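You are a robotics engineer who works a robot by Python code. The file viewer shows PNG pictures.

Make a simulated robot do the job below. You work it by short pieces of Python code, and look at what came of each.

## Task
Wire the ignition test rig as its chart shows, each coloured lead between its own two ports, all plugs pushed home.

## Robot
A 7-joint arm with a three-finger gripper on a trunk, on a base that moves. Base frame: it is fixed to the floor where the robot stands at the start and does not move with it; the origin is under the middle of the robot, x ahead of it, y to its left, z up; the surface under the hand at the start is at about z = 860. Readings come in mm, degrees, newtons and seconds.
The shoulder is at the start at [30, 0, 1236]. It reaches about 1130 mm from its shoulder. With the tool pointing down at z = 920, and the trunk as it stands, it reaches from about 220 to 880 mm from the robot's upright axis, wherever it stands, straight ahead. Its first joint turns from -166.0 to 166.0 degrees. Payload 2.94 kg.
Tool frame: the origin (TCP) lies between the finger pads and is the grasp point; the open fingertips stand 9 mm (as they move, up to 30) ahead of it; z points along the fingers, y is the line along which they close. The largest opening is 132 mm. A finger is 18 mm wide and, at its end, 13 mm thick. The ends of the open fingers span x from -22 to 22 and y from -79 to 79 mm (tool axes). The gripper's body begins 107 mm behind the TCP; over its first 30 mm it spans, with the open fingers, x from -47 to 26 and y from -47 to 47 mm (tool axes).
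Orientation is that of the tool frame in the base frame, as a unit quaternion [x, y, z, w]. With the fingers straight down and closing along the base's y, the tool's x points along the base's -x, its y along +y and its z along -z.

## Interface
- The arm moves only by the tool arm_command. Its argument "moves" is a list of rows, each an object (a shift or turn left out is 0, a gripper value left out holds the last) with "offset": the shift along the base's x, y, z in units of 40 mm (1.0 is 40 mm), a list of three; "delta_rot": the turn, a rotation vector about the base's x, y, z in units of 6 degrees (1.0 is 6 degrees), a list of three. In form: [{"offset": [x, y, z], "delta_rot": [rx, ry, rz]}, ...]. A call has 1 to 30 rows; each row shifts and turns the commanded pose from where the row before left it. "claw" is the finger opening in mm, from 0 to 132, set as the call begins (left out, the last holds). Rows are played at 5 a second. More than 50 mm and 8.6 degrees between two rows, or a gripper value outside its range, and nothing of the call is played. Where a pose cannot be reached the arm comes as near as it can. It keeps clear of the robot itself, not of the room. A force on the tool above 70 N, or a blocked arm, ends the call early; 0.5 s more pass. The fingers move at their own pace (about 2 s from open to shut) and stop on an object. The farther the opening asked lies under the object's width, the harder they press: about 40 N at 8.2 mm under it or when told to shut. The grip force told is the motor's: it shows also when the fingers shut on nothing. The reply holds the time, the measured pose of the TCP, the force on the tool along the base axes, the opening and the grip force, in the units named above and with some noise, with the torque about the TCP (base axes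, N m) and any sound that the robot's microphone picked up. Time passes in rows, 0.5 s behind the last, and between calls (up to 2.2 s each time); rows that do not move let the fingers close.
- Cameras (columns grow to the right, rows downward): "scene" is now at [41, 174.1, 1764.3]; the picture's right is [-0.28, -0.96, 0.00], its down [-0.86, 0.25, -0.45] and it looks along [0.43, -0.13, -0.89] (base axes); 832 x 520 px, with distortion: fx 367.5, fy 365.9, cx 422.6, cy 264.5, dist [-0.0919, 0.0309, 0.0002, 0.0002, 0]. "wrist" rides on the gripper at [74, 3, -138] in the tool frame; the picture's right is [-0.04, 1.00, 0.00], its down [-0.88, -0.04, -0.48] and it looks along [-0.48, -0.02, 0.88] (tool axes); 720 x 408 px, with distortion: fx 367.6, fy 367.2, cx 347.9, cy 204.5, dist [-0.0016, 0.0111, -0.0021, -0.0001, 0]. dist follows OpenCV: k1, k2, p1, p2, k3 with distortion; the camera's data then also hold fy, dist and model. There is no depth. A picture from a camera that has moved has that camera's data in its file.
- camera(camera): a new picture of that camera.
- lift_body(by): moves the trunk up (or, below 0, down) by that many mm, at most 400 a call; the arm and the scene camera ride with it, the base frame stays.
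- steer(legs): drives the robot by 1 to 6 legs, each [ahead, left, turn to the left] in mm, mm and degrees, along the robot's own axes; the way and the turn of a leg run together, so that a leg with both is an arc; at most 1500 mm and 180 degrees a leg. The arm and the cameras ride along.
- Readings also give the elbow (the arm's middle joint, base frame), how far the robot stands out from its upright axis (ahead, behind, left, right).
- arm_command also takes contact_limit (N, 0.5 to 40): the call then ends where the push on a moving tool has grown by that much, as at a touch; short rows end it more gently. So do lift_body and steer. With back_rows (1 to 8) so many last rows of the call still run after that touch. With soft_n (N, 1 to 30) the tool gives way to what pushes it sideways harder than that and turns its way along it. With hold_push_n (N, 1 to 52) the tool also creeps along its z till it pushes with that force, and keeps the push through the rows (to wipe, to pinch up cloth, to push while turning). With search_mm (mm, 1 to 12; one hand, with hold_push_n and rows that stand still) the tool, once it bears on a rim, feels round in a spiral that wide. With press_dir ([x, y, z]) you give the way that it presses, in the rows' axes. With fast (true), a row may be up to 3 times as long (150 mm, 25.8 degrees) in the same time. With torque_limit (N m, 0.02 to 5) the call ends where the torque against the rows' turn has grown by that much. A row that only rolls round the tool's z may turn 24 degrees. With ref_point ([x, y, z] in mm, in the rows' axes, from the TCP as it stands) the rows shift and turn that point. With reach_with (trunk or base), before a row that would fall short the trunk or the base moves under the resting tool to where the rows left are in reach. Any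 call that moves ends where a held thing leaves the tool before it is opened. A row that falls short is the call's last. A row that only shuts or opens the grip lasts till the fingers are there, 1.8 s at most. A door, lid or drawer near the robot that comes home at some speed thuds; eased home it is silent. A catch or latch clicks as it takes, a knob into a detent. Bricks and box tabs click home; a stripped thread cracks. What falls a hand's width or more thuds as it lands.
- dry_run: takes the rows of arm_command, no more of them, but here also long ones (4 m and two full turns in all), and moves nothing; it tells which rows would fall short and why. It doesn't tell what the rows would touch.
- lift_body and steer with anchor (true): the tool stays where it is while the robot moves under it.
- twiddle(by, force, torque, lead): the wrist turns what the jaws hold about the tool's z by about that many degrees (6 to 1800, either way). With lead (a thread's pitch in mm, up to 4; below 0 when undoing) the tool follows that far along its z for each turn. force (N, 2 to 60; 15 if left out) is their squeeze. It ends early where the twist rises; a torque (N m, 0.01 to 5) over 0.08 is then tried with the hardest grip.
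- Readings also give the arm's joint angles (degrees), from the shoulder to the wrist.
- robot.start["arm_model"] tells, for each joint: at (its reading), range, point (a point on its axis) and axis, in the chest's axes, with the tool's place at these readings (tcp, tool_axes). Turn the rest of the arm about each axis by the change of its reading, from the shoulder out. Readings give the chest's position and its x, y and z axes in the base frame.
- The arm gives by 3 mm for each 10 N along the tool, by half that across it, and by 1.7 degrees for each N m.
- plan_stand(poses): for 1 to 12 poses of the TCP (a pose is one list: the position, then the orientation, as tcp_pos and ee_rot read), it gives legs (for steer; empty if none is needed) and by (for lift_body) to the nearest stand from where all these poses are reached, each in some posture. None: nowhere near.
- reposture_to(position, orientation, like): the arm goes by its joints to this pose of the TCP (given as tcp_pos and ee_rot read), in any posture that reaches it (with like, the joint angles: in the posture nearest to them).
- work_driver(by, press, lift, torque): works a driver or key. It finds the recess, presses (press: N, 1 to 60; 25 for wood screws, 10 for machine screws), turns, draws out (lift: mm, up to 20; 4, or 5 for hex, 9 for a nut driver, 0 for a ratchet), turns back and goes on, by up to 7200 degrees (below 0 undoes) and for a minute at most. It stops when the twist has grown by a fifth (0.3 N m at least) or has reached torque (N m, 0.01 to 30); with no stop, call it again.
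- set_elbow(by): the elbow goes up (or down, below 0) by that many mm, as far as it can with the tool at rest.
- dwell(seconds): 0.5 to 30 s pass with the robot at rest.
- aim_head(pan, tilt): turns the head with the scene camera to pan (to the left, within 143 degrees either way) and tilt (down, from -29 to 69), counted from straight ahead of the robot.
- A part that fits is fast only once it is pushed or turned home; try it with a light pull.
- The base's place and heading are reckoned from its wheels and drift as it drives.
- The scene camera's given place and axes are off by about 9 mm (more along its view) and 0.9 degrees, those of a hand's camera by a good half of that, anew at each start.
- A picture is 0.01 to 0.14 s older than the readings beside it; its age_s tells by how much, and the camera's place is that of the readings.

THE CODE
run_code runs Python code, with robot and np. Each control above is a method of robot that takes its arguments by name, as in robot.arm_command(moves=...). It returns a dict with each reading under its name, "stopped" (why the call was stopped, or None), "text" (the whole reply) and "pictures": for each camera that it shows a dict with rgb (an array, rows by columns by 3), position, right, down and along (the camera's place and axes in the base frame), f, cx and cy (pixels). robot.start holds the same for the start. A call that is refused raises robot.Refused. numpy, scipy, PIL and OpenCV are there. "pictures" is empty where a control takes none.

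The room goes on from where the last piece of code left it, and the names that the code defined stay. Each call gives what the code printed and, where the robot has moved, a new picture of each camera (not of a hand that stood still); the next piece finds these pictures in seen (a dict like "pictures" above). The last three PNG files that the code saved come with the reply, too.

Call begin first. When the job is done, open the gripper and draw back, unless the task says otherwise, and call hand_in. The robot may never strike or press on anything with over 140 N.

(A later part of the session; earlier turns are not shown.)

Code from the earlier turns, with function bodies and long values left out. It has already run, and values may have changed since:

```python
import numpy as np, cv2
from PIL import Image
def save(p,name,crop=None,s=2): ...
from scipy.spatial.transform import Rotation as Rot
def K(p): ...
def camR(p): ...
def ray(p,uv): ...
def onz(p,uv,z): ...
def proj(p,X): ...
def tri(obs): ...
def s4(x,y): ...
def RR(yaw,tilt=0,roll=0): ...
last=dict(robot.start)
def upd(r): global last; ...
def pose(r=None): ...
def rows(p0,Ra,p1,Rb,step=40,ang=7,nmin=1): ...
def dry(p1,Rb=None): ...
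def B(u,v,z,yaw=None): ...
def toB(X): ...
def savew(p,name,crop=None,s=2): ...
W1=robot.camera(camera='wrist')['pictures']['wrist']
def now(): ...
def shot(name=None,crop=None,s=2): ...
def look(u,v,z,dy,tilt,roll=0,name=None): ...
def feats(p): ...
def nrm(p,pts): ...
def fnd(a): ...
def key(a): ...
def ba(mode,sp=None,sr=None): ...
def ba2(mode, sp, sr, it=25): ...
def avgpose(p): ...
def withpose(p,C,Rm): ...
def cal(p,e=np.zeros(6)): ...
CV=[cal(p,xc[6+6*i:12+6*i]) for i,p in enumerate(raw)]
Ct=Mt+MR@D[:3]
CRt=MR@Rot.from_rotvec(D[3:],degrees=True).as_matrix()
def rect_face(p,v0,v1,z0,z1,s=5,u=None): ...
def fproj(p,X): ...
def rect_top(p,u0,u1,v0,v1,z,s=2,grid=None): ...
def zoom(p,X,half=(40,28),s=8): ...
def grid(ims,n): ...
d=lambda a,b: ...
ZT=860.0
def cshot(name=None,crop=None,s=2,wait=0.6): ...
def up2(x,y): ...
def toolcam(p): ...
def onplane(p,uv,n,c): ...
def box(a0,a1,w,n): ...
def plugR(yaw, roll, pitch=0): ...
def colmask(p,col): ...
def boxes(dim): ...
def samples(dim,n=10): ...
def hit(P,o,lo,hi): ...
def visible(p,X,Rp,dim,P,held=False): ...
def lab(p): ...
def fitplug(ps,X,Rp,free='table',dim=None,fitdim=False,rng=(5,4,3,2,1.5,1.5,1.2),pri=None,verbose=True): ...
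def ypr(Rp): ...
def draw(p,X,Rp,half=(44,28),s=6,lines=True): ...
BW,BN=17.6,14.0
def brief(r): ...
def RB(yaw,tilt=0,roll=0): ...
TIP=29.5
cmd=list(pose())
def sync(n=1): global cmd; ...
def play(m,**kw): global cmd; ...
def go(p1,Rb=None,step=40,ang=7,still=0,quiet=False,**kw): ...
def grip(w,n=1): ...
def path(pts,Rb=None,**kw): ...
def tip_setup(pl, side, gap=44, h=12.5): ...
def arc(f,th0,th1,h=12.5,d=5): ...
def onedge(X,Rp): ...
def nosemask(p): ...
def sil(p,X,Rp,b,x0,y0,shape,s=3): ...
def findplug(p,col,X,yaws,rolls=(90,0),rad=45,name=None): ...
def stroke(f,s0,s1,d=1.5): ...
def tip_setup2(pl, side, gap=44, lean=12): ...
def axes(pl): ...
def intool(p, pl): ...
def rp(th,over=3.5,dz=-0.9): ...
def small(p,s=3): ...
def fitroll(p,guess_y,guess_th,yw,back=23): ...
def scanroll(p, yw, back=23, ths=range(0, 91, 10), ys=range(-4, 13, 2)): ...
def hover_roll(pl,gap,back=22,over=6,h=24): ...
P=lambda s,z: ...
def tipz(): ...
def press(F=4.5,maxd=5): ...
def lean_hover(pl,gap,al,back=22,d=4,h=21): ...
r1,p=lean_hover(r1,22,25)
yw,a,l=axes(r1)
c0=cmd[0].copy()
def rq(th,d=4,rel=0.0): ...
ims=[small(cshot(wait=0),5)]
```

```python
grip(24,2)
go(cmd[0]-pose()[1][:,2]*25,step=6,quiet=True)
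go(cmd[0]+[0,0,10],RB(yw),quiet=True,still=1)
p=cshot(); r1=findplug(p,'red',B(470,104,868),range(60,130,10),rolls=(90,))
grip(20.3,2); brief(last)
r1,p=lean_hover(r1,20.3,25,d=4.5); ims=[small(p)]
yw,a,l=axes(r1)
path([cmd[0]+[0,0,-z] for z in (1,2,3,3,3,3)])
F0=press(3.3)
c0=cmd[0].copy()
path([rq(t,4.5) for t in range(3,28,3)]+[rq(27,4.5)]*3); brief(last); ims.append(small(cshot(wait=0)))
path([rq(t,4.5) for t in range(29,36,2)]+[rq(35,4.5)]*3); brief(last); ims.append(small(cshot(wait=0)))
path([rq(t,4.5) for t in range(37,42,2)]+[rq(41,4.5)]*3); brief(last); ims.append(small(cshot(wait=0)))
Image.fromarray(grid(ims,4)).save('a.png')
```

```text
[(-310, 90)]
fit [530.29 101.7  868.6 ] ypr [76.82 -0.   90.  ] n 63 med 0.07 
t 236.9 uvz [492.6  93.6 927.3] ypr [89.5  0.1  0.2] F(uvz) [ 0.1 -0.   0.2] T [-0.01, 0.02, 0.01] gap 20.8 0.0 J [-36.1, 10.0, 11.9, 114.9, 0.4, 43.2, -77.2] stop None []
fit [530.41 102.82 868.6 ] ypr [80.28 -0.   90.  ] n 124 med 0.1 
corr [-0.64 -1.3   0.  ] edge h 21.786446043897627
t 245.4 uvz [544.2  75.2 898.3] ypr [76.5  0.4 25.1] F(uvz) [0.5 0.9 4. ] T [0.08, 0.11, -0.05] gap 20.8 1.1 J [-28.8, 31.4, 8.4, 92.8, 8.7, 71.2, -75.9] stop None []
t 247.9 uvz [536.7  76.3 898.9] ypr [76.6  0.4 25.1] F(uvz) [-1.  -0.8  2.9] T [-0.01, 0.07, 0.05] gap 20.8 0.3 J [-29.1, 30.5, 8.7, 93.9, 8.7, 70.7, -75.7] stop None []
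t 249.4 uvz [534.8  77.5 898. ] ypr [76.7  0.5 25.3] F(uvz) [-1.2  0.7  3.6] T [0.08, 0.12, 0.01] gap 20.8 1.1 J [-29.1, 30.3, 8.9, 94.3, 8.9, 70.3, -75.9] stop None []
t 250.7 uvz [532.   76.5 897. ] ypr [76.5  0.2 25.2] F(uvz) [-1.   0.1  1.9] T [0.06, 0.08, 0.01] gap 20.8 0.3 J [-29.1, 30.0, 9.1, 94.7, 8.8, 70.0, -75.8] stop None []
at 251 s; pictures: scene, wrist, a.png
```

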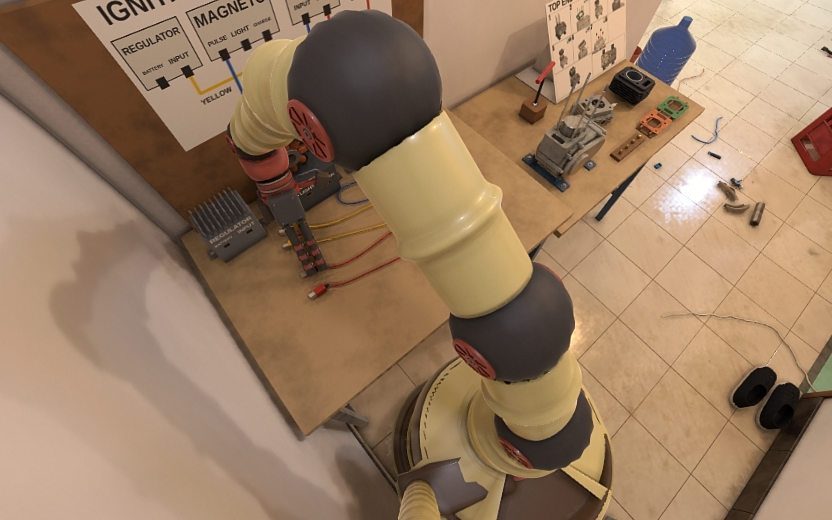

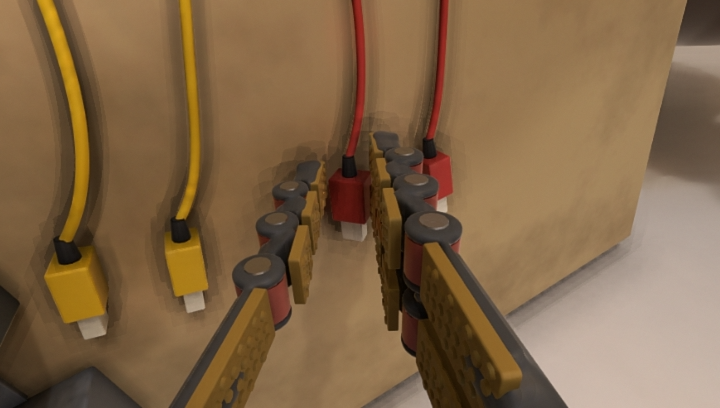

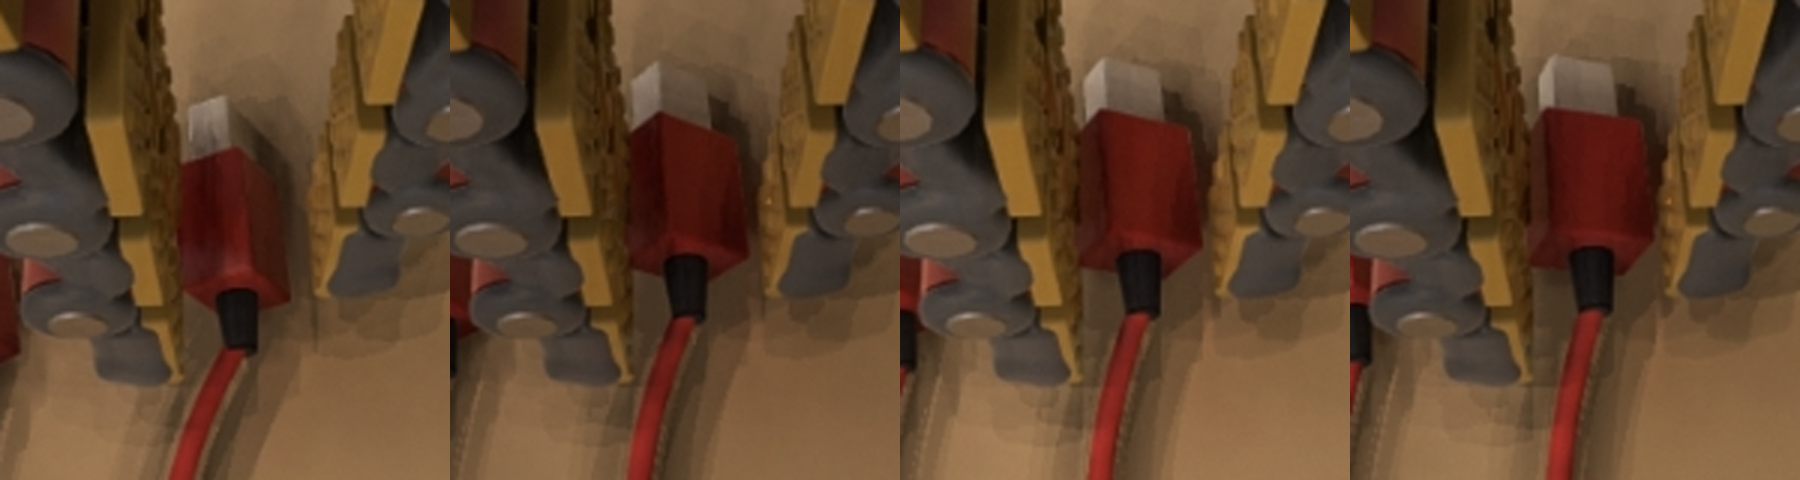

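```python
ims=[]
path([rq(t,4.5) for t in range(43,48,2)]+[rq(47,4.5)]*3); brief(last); ims.append(small(cshot(wait=0)))
path([rq(t,4.5) for t in range(49,54,2)]+[rq(53,4.5)]*3); brief(last); ims.append(small(cshot(wait=0)))
Image.fromarray(grid(ims,2)).save('a.png')
```

```text
t 252.0 uvz [529.9  78.  895.6] ypr [76.5  0.2 25.1] F(uvz) [-0.5 -0.3  1. ] T [-0.02, 0.07, 0.0] gap 20.8 0.2 J [-29.2, 29.8, 9.2, 95.0, 8.8, 69.7, -75.7] stop None []
t 253.3 uvz [528.3  77.9 894.5] ypr [76.5  0.2 25.2] F(uvz) [-0.5 -0.1  0.7] T [-0.03, -0.04, -0.03] gap 20.8 0.3 J [-29.3, 29.7, 9.3, 95.3, 8.8, 69.4, -75.7] stop None []
at 253 s; pictures: scene, wrist, a.png
```

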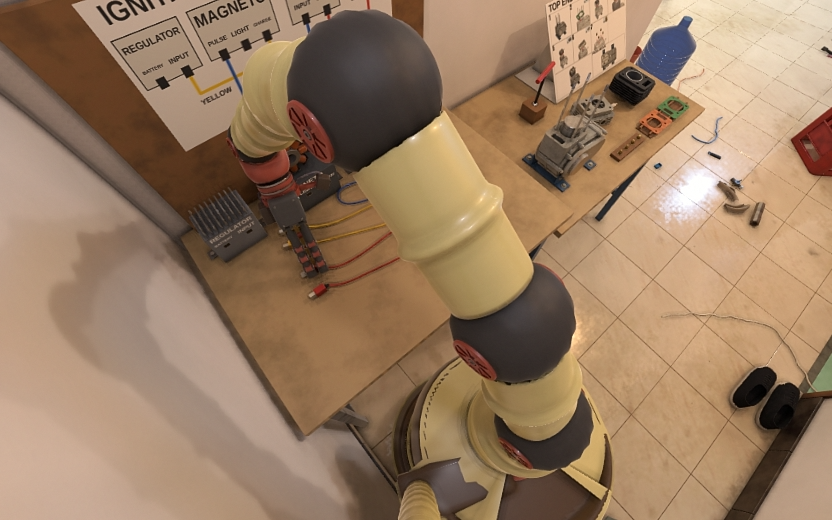

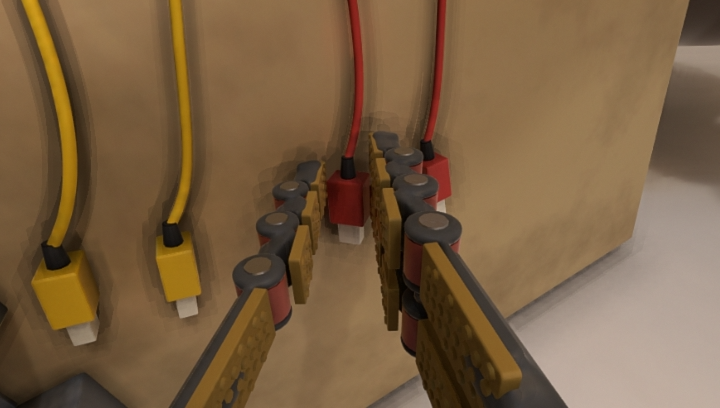

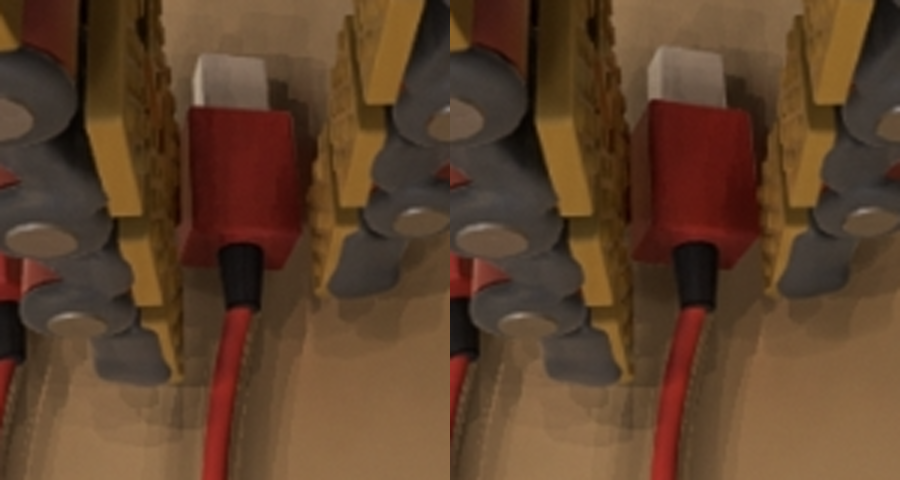

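```python
grip(15.5,4); brief(last); ims=[small(cshot(wait=0),5)]
Image.fromarray(grid(ims,1)).save('a.png')
```

```text
t 254.7 uvz [529.1  77.6 893.3] ypr [76.4  0.2 25.2] F(uvz) [0.  0.3 1.9] T [0.05, 0.04, 0.01] gap 19.9 17.1 J [-29.2, 29.7, 9.3, 95.3, 8.9, 69.5, -75.8] stop None []
at 255 s; pictures: scene, wrist, a.png
```

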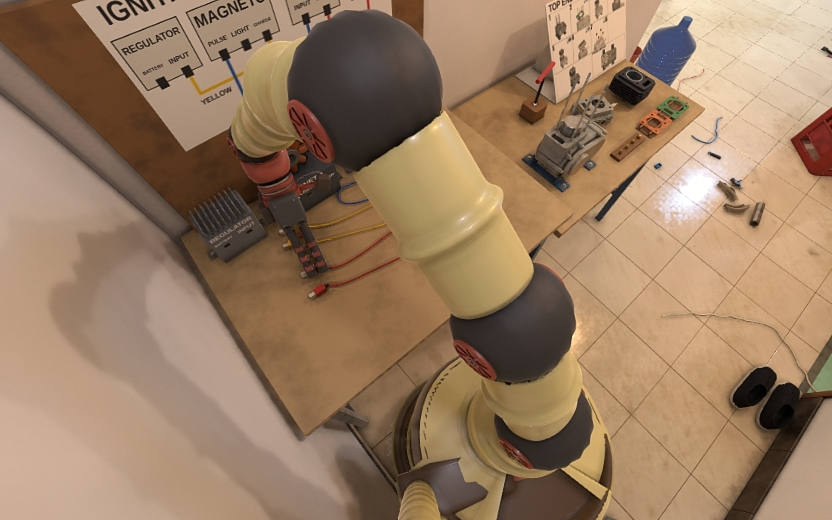

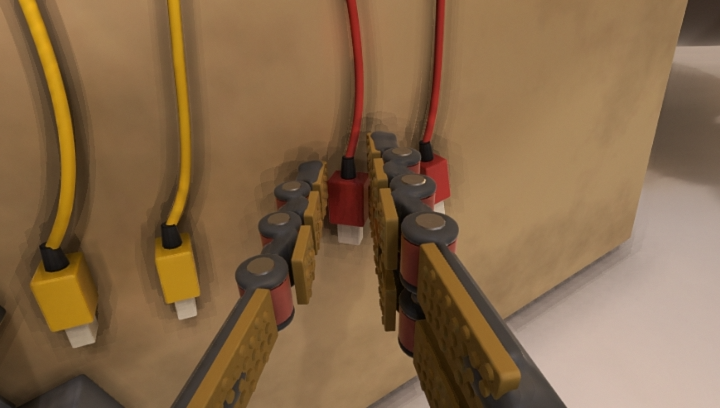

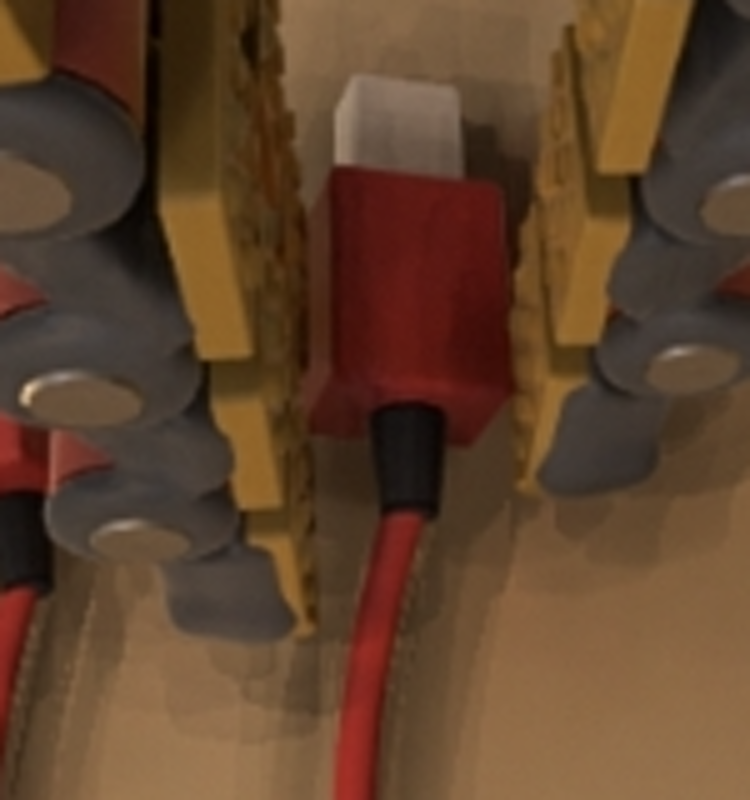

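```python
def tippos(): return cmd[0]+cmd[1][:,2]*TIP
def gotip(T,Rb,**kw): return go(T-Rb[:,2]*TIP,Rb,**kw)
T=tippos(); print(toB(T))
go(cmd[0]+[0,0,4],step=2,quiet=True)
T=tippos(); T[2]=ZT+12
gotip(T,RB(yw),ang=3,still=2); ims=[small(cshot(wait=0))]
for h in (6,4,2.5,1):
    T[2]=ZT+h; gotip(T,RB(yw),step=1,still=3); ims.append(small(cshot(wait=0)))
    if last['mean force'][2]>25: break
Image.fromarray(grid(ims,3)).save('a.png')
```

```text
[516.23  80.79 867.24]
t 257.7 uvz [516.6  80.9 900.9] ypr [80.5 -0.1 -0.1] F(uvz) [ 0.3  0.1 -0.2] T [-0.02, -0.03, 0.04] gap 19.5 15.3 J [-34.3, 13.1, 14.0, 111.8, -0.2, 40.8, -69.5] stop None []
t 259.6 uvz [516.9  81.1 895.6] ypr [80.5 -0.   0. ] F(uvz) [ 0.2 -0.2  0.1] T [0.01, 0.02, -0.01] gap 19.5 15.6 J [-34.4, 13.6, 14.3, 111.7, -0.2, 40.2, -69.5] stop None []
t 260.9 uvz [517.3  82.  894.8] ypr [80.5 -0.1 -0.1] F(uvz) [-0.9 -1.7  3.9] T [0.0, -0.05, 0.0] gap 19.5 15.5 J [-34.4, 13.6, 14.4, 111.7, -0.2, 40.1, -69.4] stop None []
t 262.0 uvz [517.2  81.  892.9] ypr [80.5 -0.   0. ] F(uvz) [-0.1  0.   0.6] T [0.01, 0.0, 0.02] gap 18.3 10.1 J [-34.3, 13.8, 14.5, 111.7, -0.1, 39.8, -69.5] stop None []
t 263.1 uvz [515.6  80.7 892.1] ypr [80.5  0.1 -0.2] F(uvz) [1.3 0.6 2.8] T [0.08, -0.03, 0.0] gap 18.3 10.5 J [-34.2, 13.6, 14.6, 111.9, 0.0, 39.4, -69.7] stop None []
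at 263 s; pictures: scene, wrist, a.png
```

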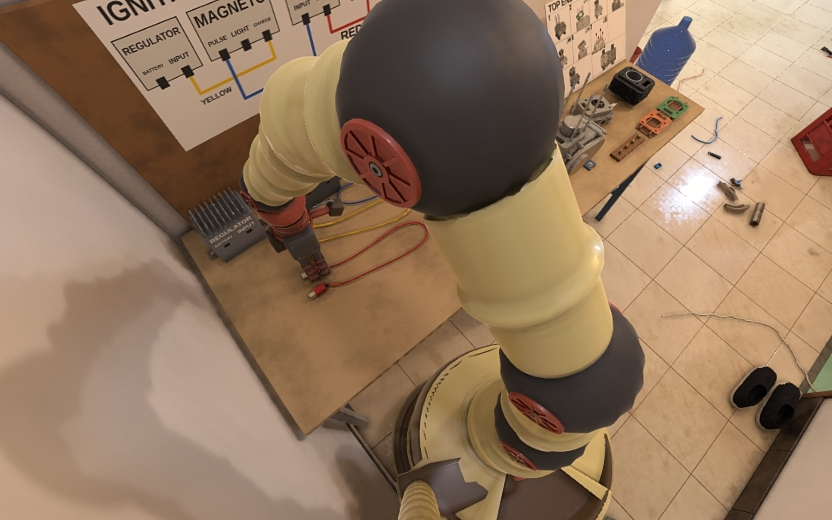

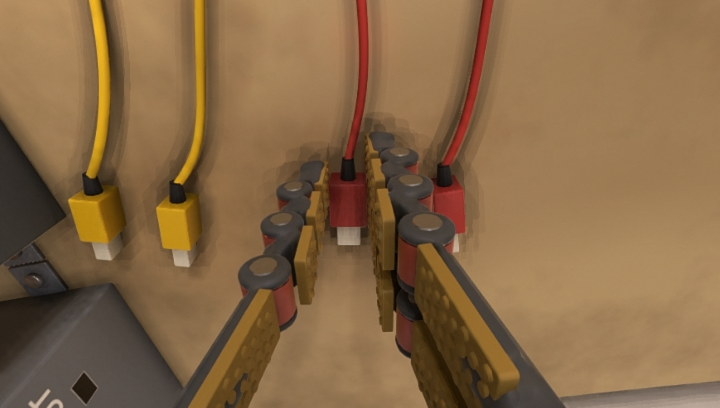

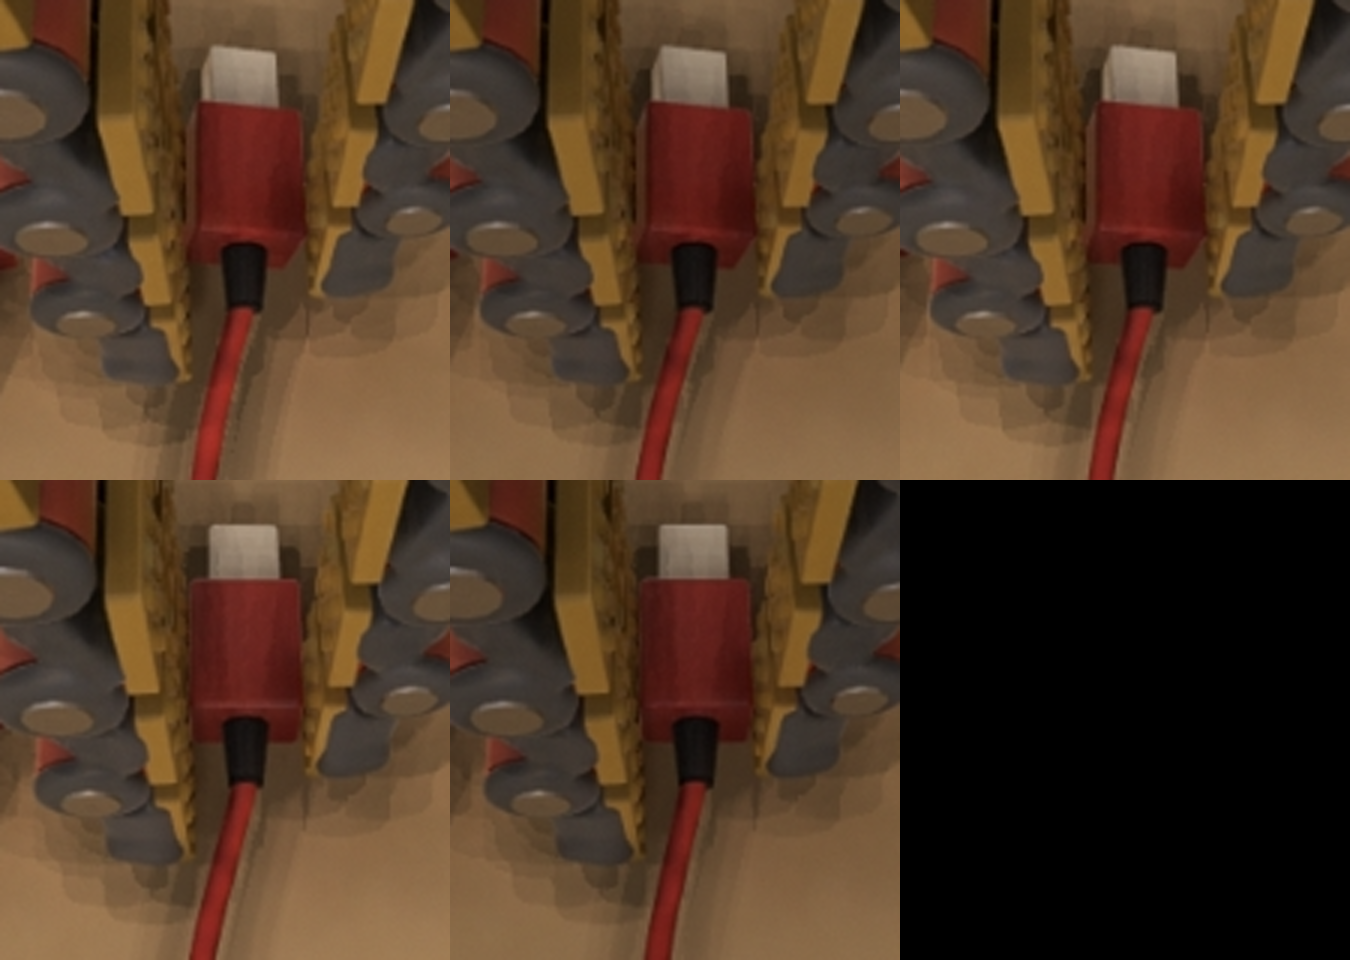

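```python
RP0=np.array([[-1.,0,0],[0,1,0],[0,0,-1]])   # plug axes in tool axes for a square hold
def inhand(p,x0=(-23,0,24.5),pitch=0,name=None,dim=None,verbose=True):
    q=dict(p); q['position']=p['tcp']+p['R']@Ct; q['right'],q['down'],q['along']=(p['R']@CRt).T
    Rr=RP0@Rot.from_euler('y',-pitch,degrees=True).as_matrix()
    def pri(X,Rp):
        x=(X-q['tcp'])@q['R']; r=q['R'].T@Rp; c=x+r@np.array([-17,0,0])
        return np.array([c[1]*0.5,r[1,2]*57*0.2])
    pl=fitplug([q],q['tcp']+q['R']@np.array(x0,float),q['R']@Rr,'all',rng=(4,3,2,1.5,1.2,1.2),pri=pri,verbose=False,dim=dim)
    x=(pl[0]-q['tcp'])@q['R']; r=q['R'].T@pl[1]
    e=Rot.from_matrix(RP0.T@r).as_euler('ZYX',degrees=True)*[1,-1,1]
    if verbose: print('in hand',x,'nose tip',x+r[:,0]*13,'yaw,pitch,roll',e)
    im=draw(q,*pl,half=(40,55),s=6)
    if name: Image.fromarray(im).save(name)
    return x,r,im
p=cshot()
x,r,im1=inhand(p); print('expected z',(p['position']-p['R']@Ct)[2]-ZT-7)
q=p; out=fitplug([q],q['tcp']+q['R']@x,q['R']@r,'all',fitdim=True,rng=(2,1.5,1.2))
T=tippos(); T[2]=ZT+7; gotip(T,RB(yw,8),step=1,ang=1.5,still=2)
ims=[im1,inhand(cshot())[2]]
for h in (4.5,3.3,2.3):
    T[2]=ZT+h; gotip(T,RB(yw,8),step=1,still=3); ims.append(inhand(cshot(),pitch=-3)[2])
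Image.fromarray(grid(ims,3)).save('a.png')
```

```text
in hand [-19.55  -0.32  20.57] nose tip [-32.54  -0.65  21.15] yaw,pitch,roll [-1.43 -2.52 -1.91]
expected z 24.897959120137784
fit [519.83  98.65 872.57] ypr [78.58  8.33 -1.67] n 113 med 0.06 [ 20.86  17.47  19.48  18.39  11.84 -16.67]
t 265.8 uvz [513.6  76.5 895.1] ypr [80.3  7.7 -0.2] F(uvz) [0.1 0.  0. ] T [0.01, -0.03, -0.03] gap 18.2 10.3 J [-29.7, 11.6, 15.4, 113.5, 12.3, 37.4, -83.8] stop None []
in hand [-22.37  -0.21  24.76] nose tip [-35.36  -0.51  25.14] yaw,pitch,roll [-1.33 -1.67  1.09]
t 267.7 uvz [514.3  77.8 894.4] ypr [80.3  7.7 -0.1] F(uvz) [ 0.   0.3 -0. ] T [-0.02, -0.01, -0.03] gap 18.2 10.4 J [-29.8, 11.9, 15.5, 113.4, 12.3, 37.2, -83.7] stop None []
in hand [-22.33  -0.21  24.71] nose tip [-35.32  -0.51  25.1 ] yaw,pitch,roll [-1.3  -1.71  1.11]
t 269.4 uvz [515.8  78.4 891.8] ypr [80.3  7.7 -0.1] F(uvz) [-0.1  0.1 -0.2] T [0.03, 0.02, 0.0] gap 18.2 10.0 J [-29.8, 12.0, 15.6, 113.3, 12.4, 37.0, -83.8] stop None []
in hand [-22.27  -0.2   24.64] nose tip [-35.26  -0.5   25.06] yaw,pitch,roll [-1.32 -1.84  1.17]
t 270.9 uvz [517.1  78.1 890.5] ypr [80.3  7.7 -0.1] F(uvz) [-0.3  0.2  0.6] T [-0.03, -0.02, -0.02] gap 18.2 10.8 J [-29.8, 12.1, 15.7, 113.4, 12.4, 37.0, -83.8] stop None []
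in hand [-22.41  -0.21  24.83] nose tip [-35.41  -0.5   25.21] yaw,pitch,roll [-1.3  -1.67  1.13]
at 272 s; pictures: scene, wrist, a.png
```

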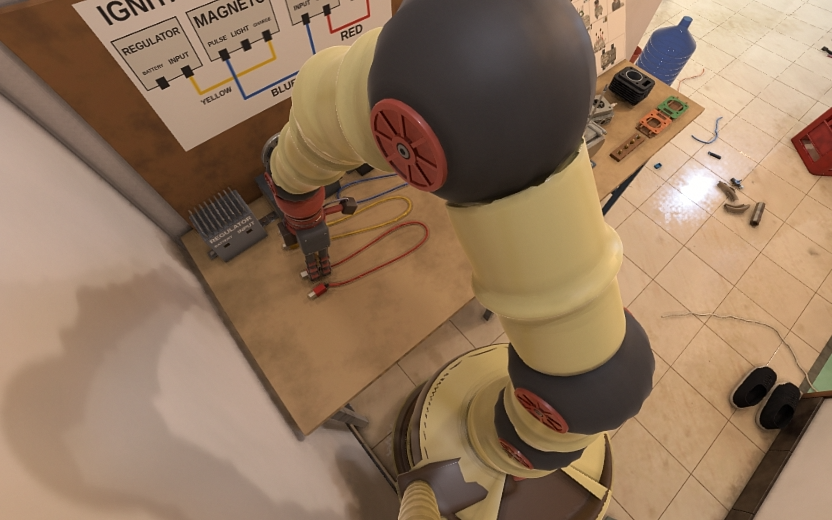

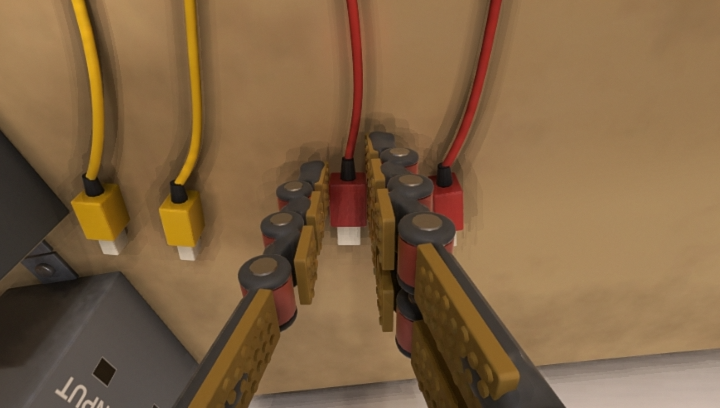

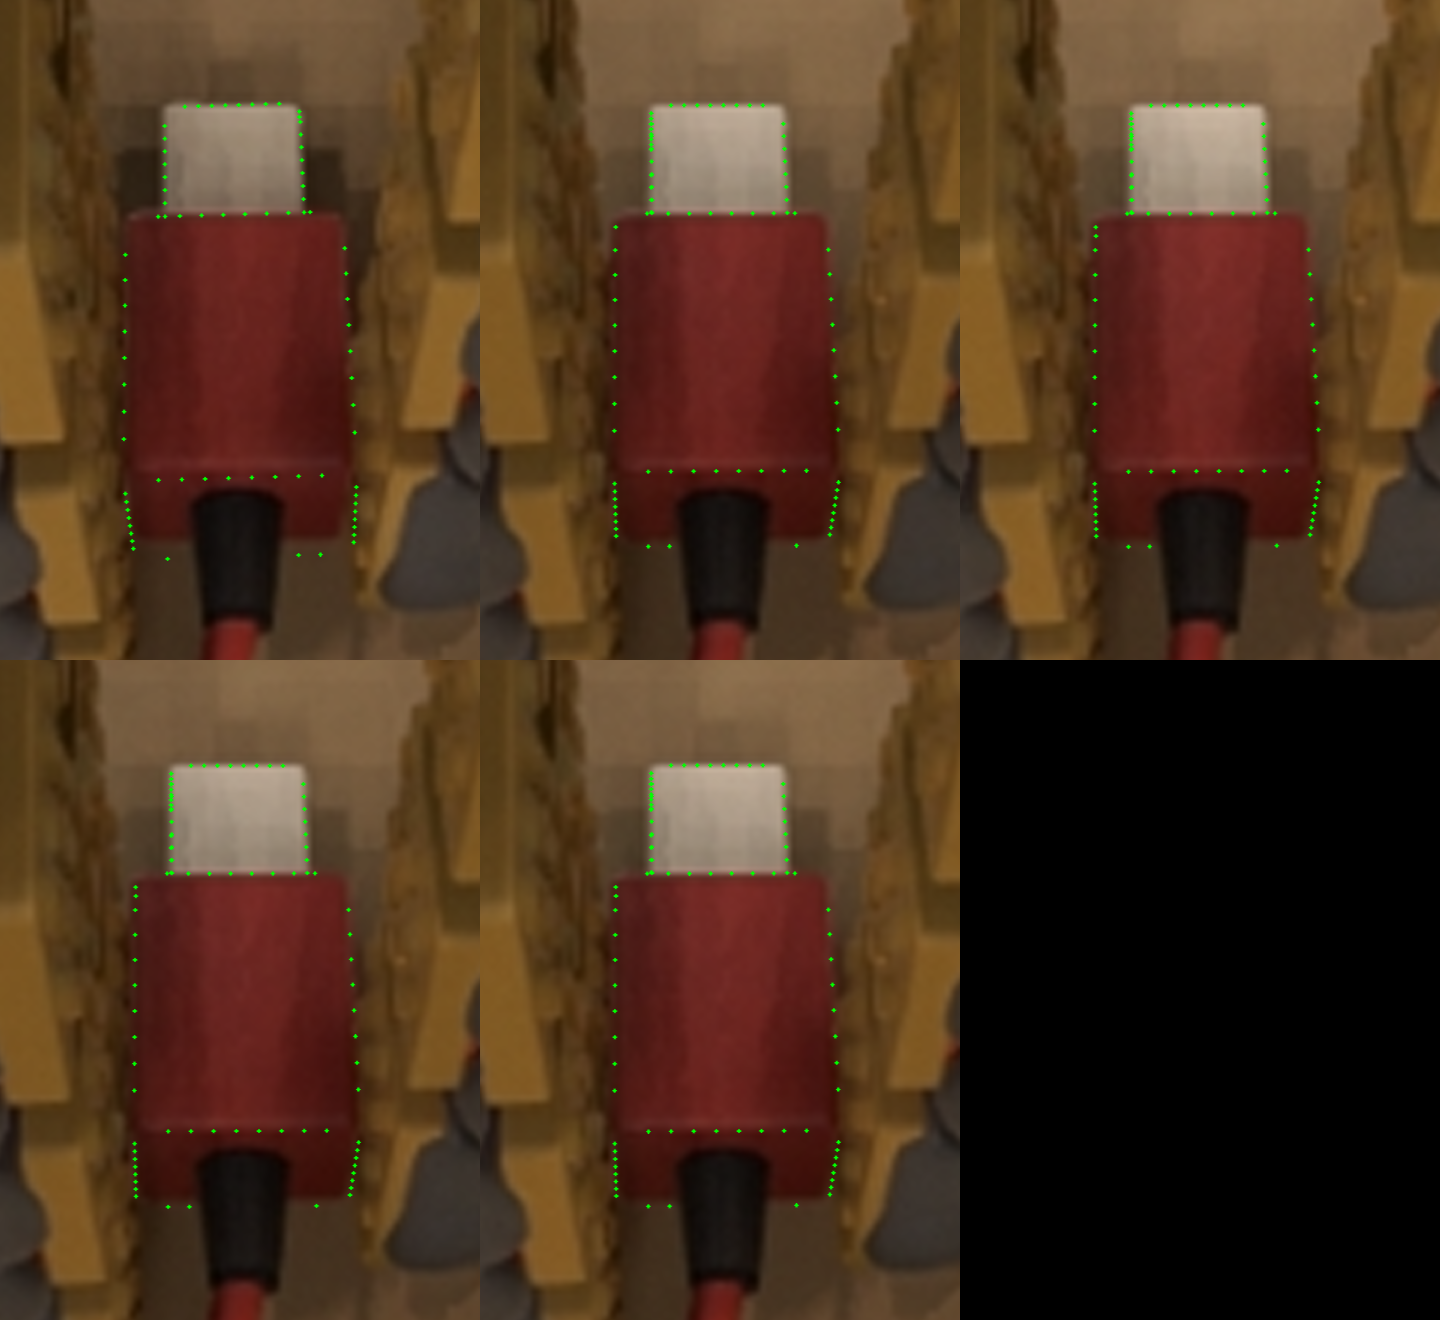

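```python
T[2]=ZT+4; gotip(T,RB(yw,0),step=1,ang=2,quiet=True)
T[2]=ZT+2; gotip(T,RB(yw,0),step=1,still=2)
grip(36,4)
go(cmd[0]+[0,0,70],step=15,quiet=True)
grip(100,2)
go(B(520,-60,1040),RB(0),quiet=True)
go(B(560,-60,1080),RB(0,35),still=2); A1=cshot('a.png')
go(B(560,-300,1060),RB(0,35),still=2); A2=cshot('b.png')
go(B(590,-220,1060),RB(-35,25),still=2); A3=cshot('c.png')
```

```text
t 273.9 uvz [515.3  81.7 891.7] ypr [80.2  0.1 -0.1] F(uvz) [ 0.1 -0.2  0.7] T [-0.01, 0.04, -0.01] gap 18.2 10.8 J [-34.1, 13.5, 14.8, 111.8, 0.1, 39.5, -69.7] stop None []
t 283.0 uvz [ 561.7  -60.8 1079.4] ypr [-0.1 35.1  0.2] F(uvz) [ 0.4 -0.1  0.2] T [-0.02, 0.01, -0.02] gap 99.5 0.1 J [-16.0, -9.8, 13.0, 121.6, 12.7, 20.8, -17.9] stop None []
t 285.8 uvz [ 561.1 -301.1 1061.7] ypr [-0.1 35.  -0.1] F(uvz) [ 0.1 -0.2 -0.2] T [0.01, 0.01, -0.05] gap 99.5 0.1 J [13.8, -0.6, 18.4, 105.8, 39.1, 33.3, -66.1] stop None []
t 288.1 uvz [ 591.  -219.7 1061.2] ypr [-35.   25.1  -0. ] F(uvz) [-0.4  0.5 -0.2] T [-0.01, -0.02, -0.02] gap 99.5 0.0 J [-6.5, 3.1, 11.9, 105.8, -13.1, 35.8, 27.2] stop None []
at 289 s; pictures: scene, wrist, a.png, b.png, c.png
```

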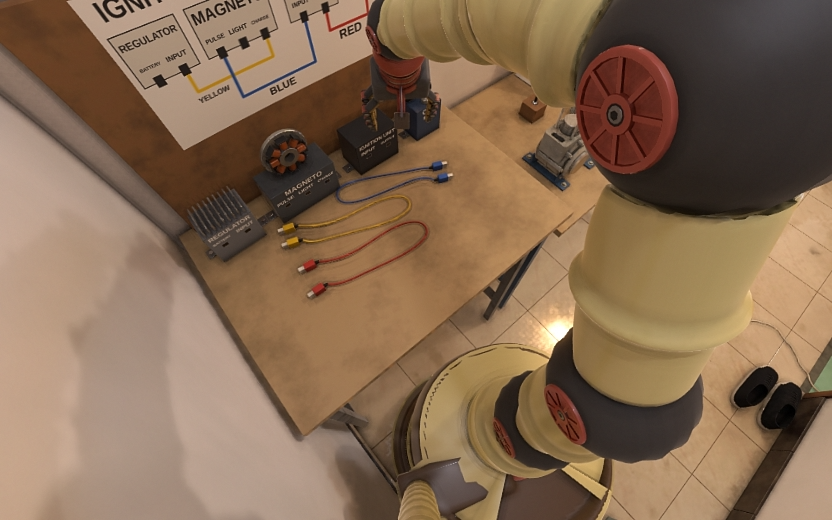

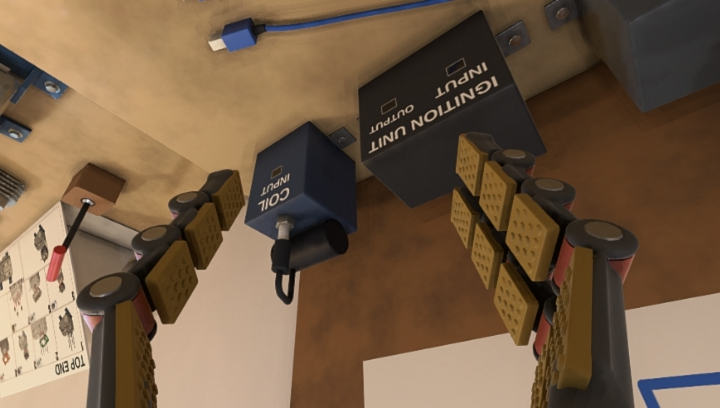

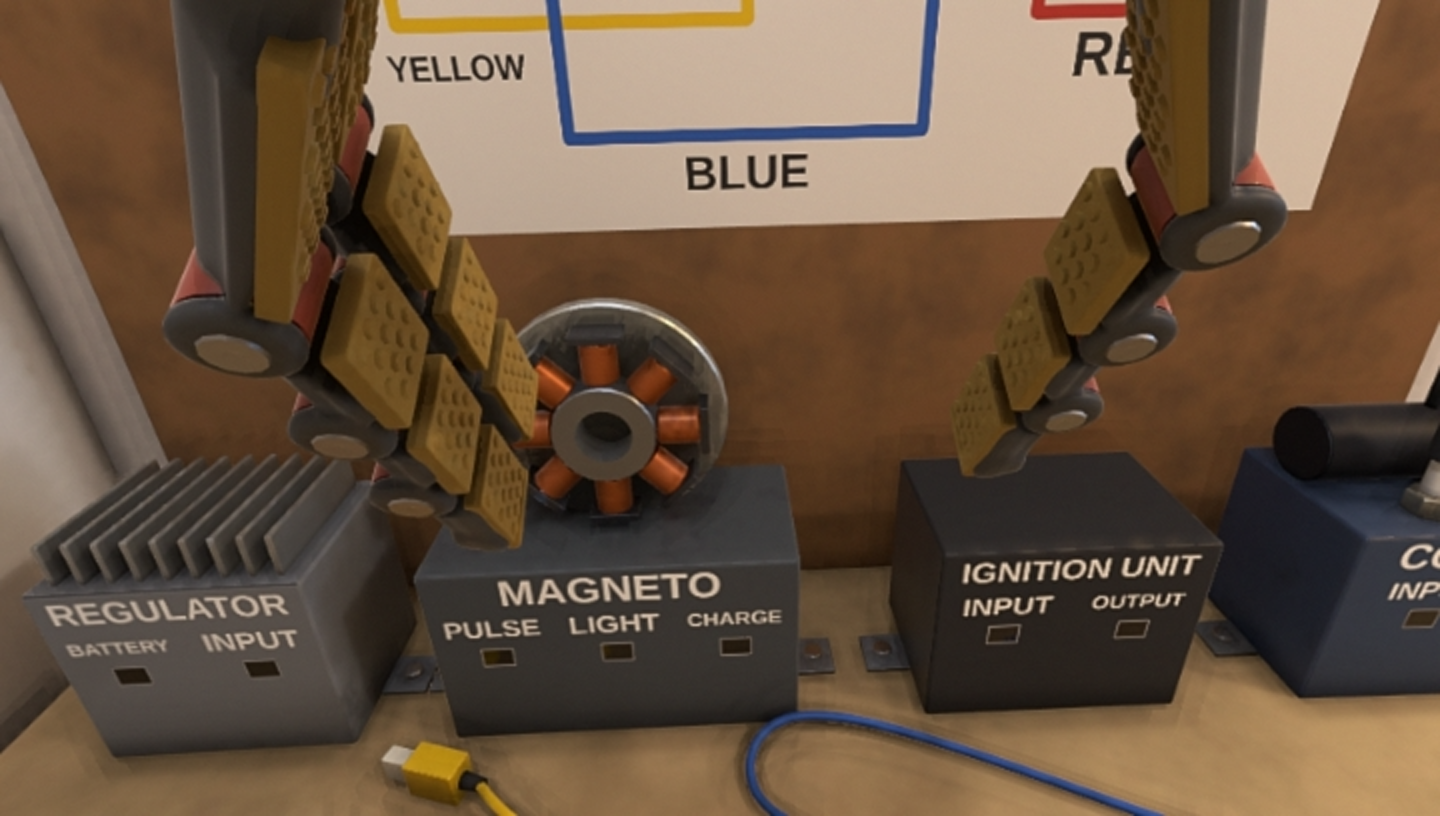

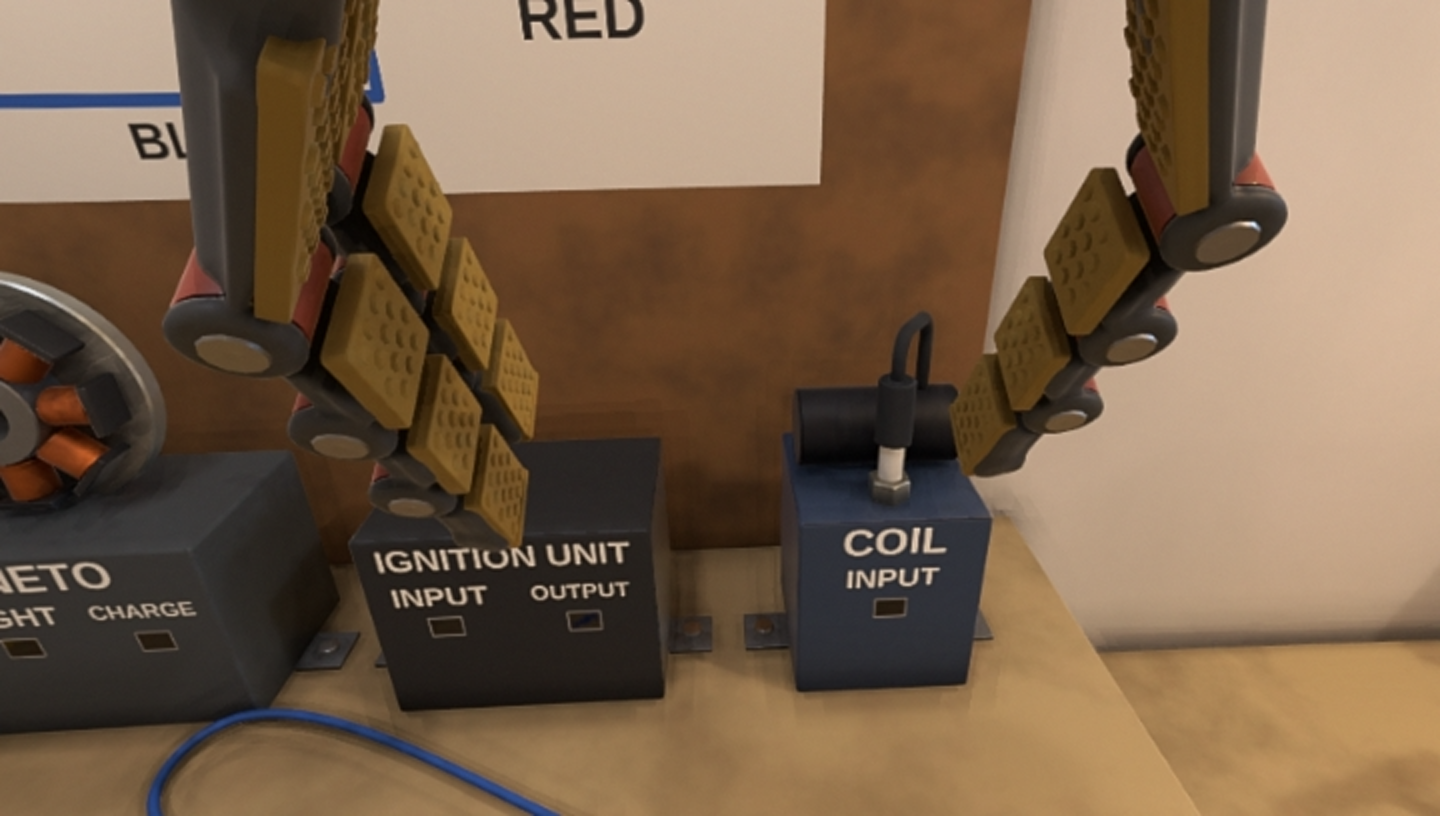

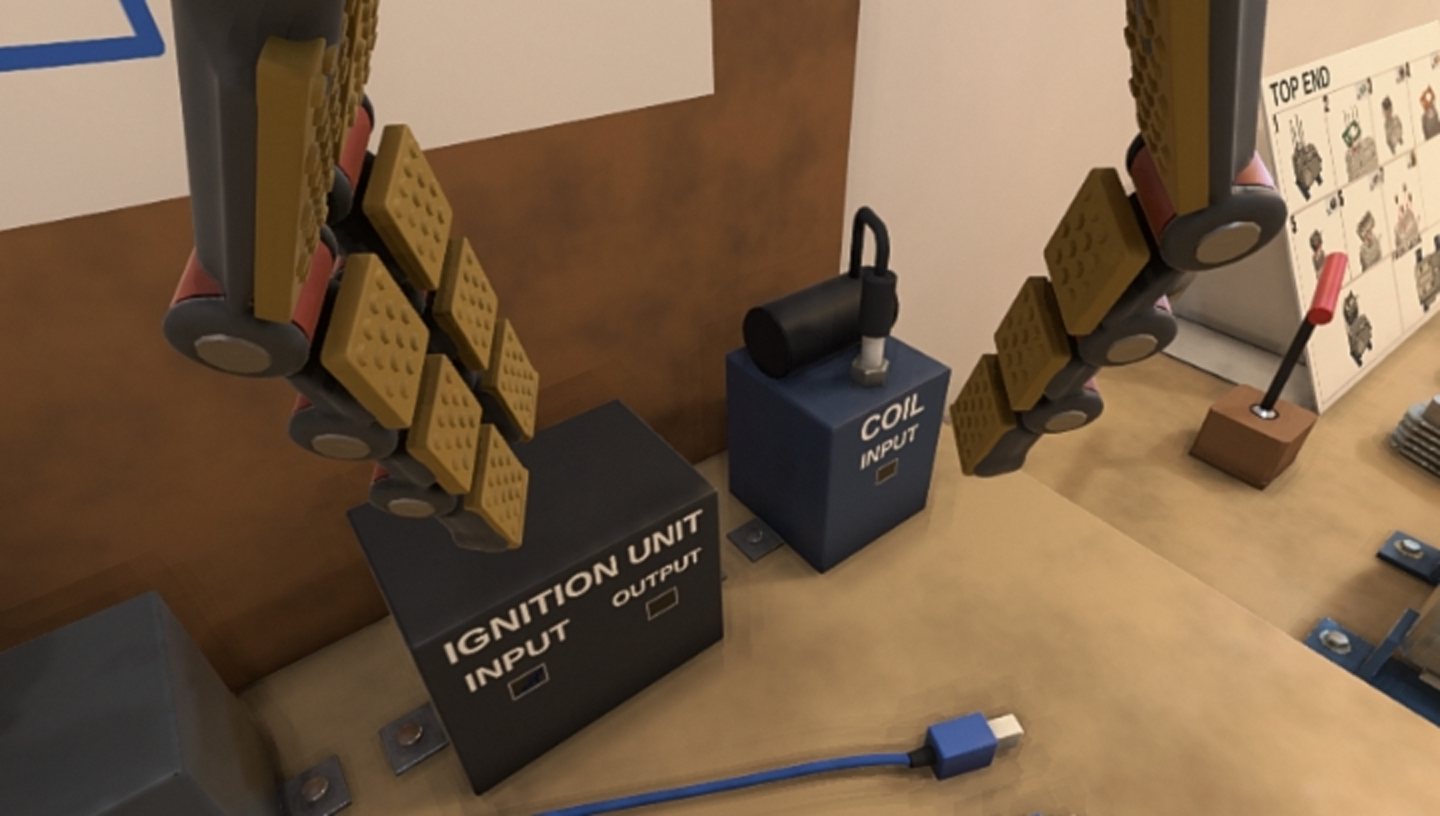

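```python
for n,o in dict(loop=[(A2,(922,315)),(A3,(866,209))],boot=[(A2,(897,378)),(A3,(879,271))],bend=[(A2,(902,338)),(A3,(882,232))]).items():
    X,e=tri([(p,up2(*xy)) for p,xy in o]); print(n,toB(X),e)
nB=B(1,0,0)
print('wheel top',toB(onplane(A1,up2(600,300),nB,715)),'pole',toB(onplane(A1,up2(597,330),nB,695)),'hub',toB(onplane(A1,up2(604,435),nB,690)))
print('hub tri',toB(tri([(A1,up2(604,436)),(CV[7],up2(675,66)),(CV[1],up2(558,110))])[0]))
print('disc top',toB(tri([(A1,up2(600,300)),(cal(dict(W1,tcp=np.array([523.7,132.5,1251.4]),R=Rot.from_quat([-0.15,0.911,0.063,0.379]).as_matrix())),up2(560,686))])[0]))
go(B(450,-130,1120),RB(0,-8),still=2); p=cshot('a.png')
Image.fromarray(rect_top(p,230,720,-520,300,862,1.7,50)).save('b.png')
```

```text
loop [ 711.88 -381.6  1026.78] [array([-0.2,  0.6]), array([ 0. , -0.5])]
boot [ 687.04 -366.64 1009.82] [array([-0.2,  0.9]), array([ 0. , -0.9])]
bend [ 688.75 -367.78 1026.46] [array([-0.4,  1.4]), array([ 0.1, -1.3])]
wheel top [ 715.     -7.03 1055.04] pole [ 695.     -7.92 1049.34] hub [ 690.     -6.81 1005.54]
hub tri [ 696.28   -4.9  1002.18]
disc top [ 718.6    -7.53 1053.9 ]
t 290.7 uvz [ 449.1 -128.8 1121.7] ypr [ 0.1 -7.9 -0.1] F(uvz) [-0.8  0.2  0.3] T [-0.03, 0.02, 0.03] gap 99.5 0.0 J [-9.1, 0.3, 6.1, 104.0, -2.1, 77.1, -13.9] stop None []
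at 291 s; pictures: scene, wrist, a.png, b.png
```

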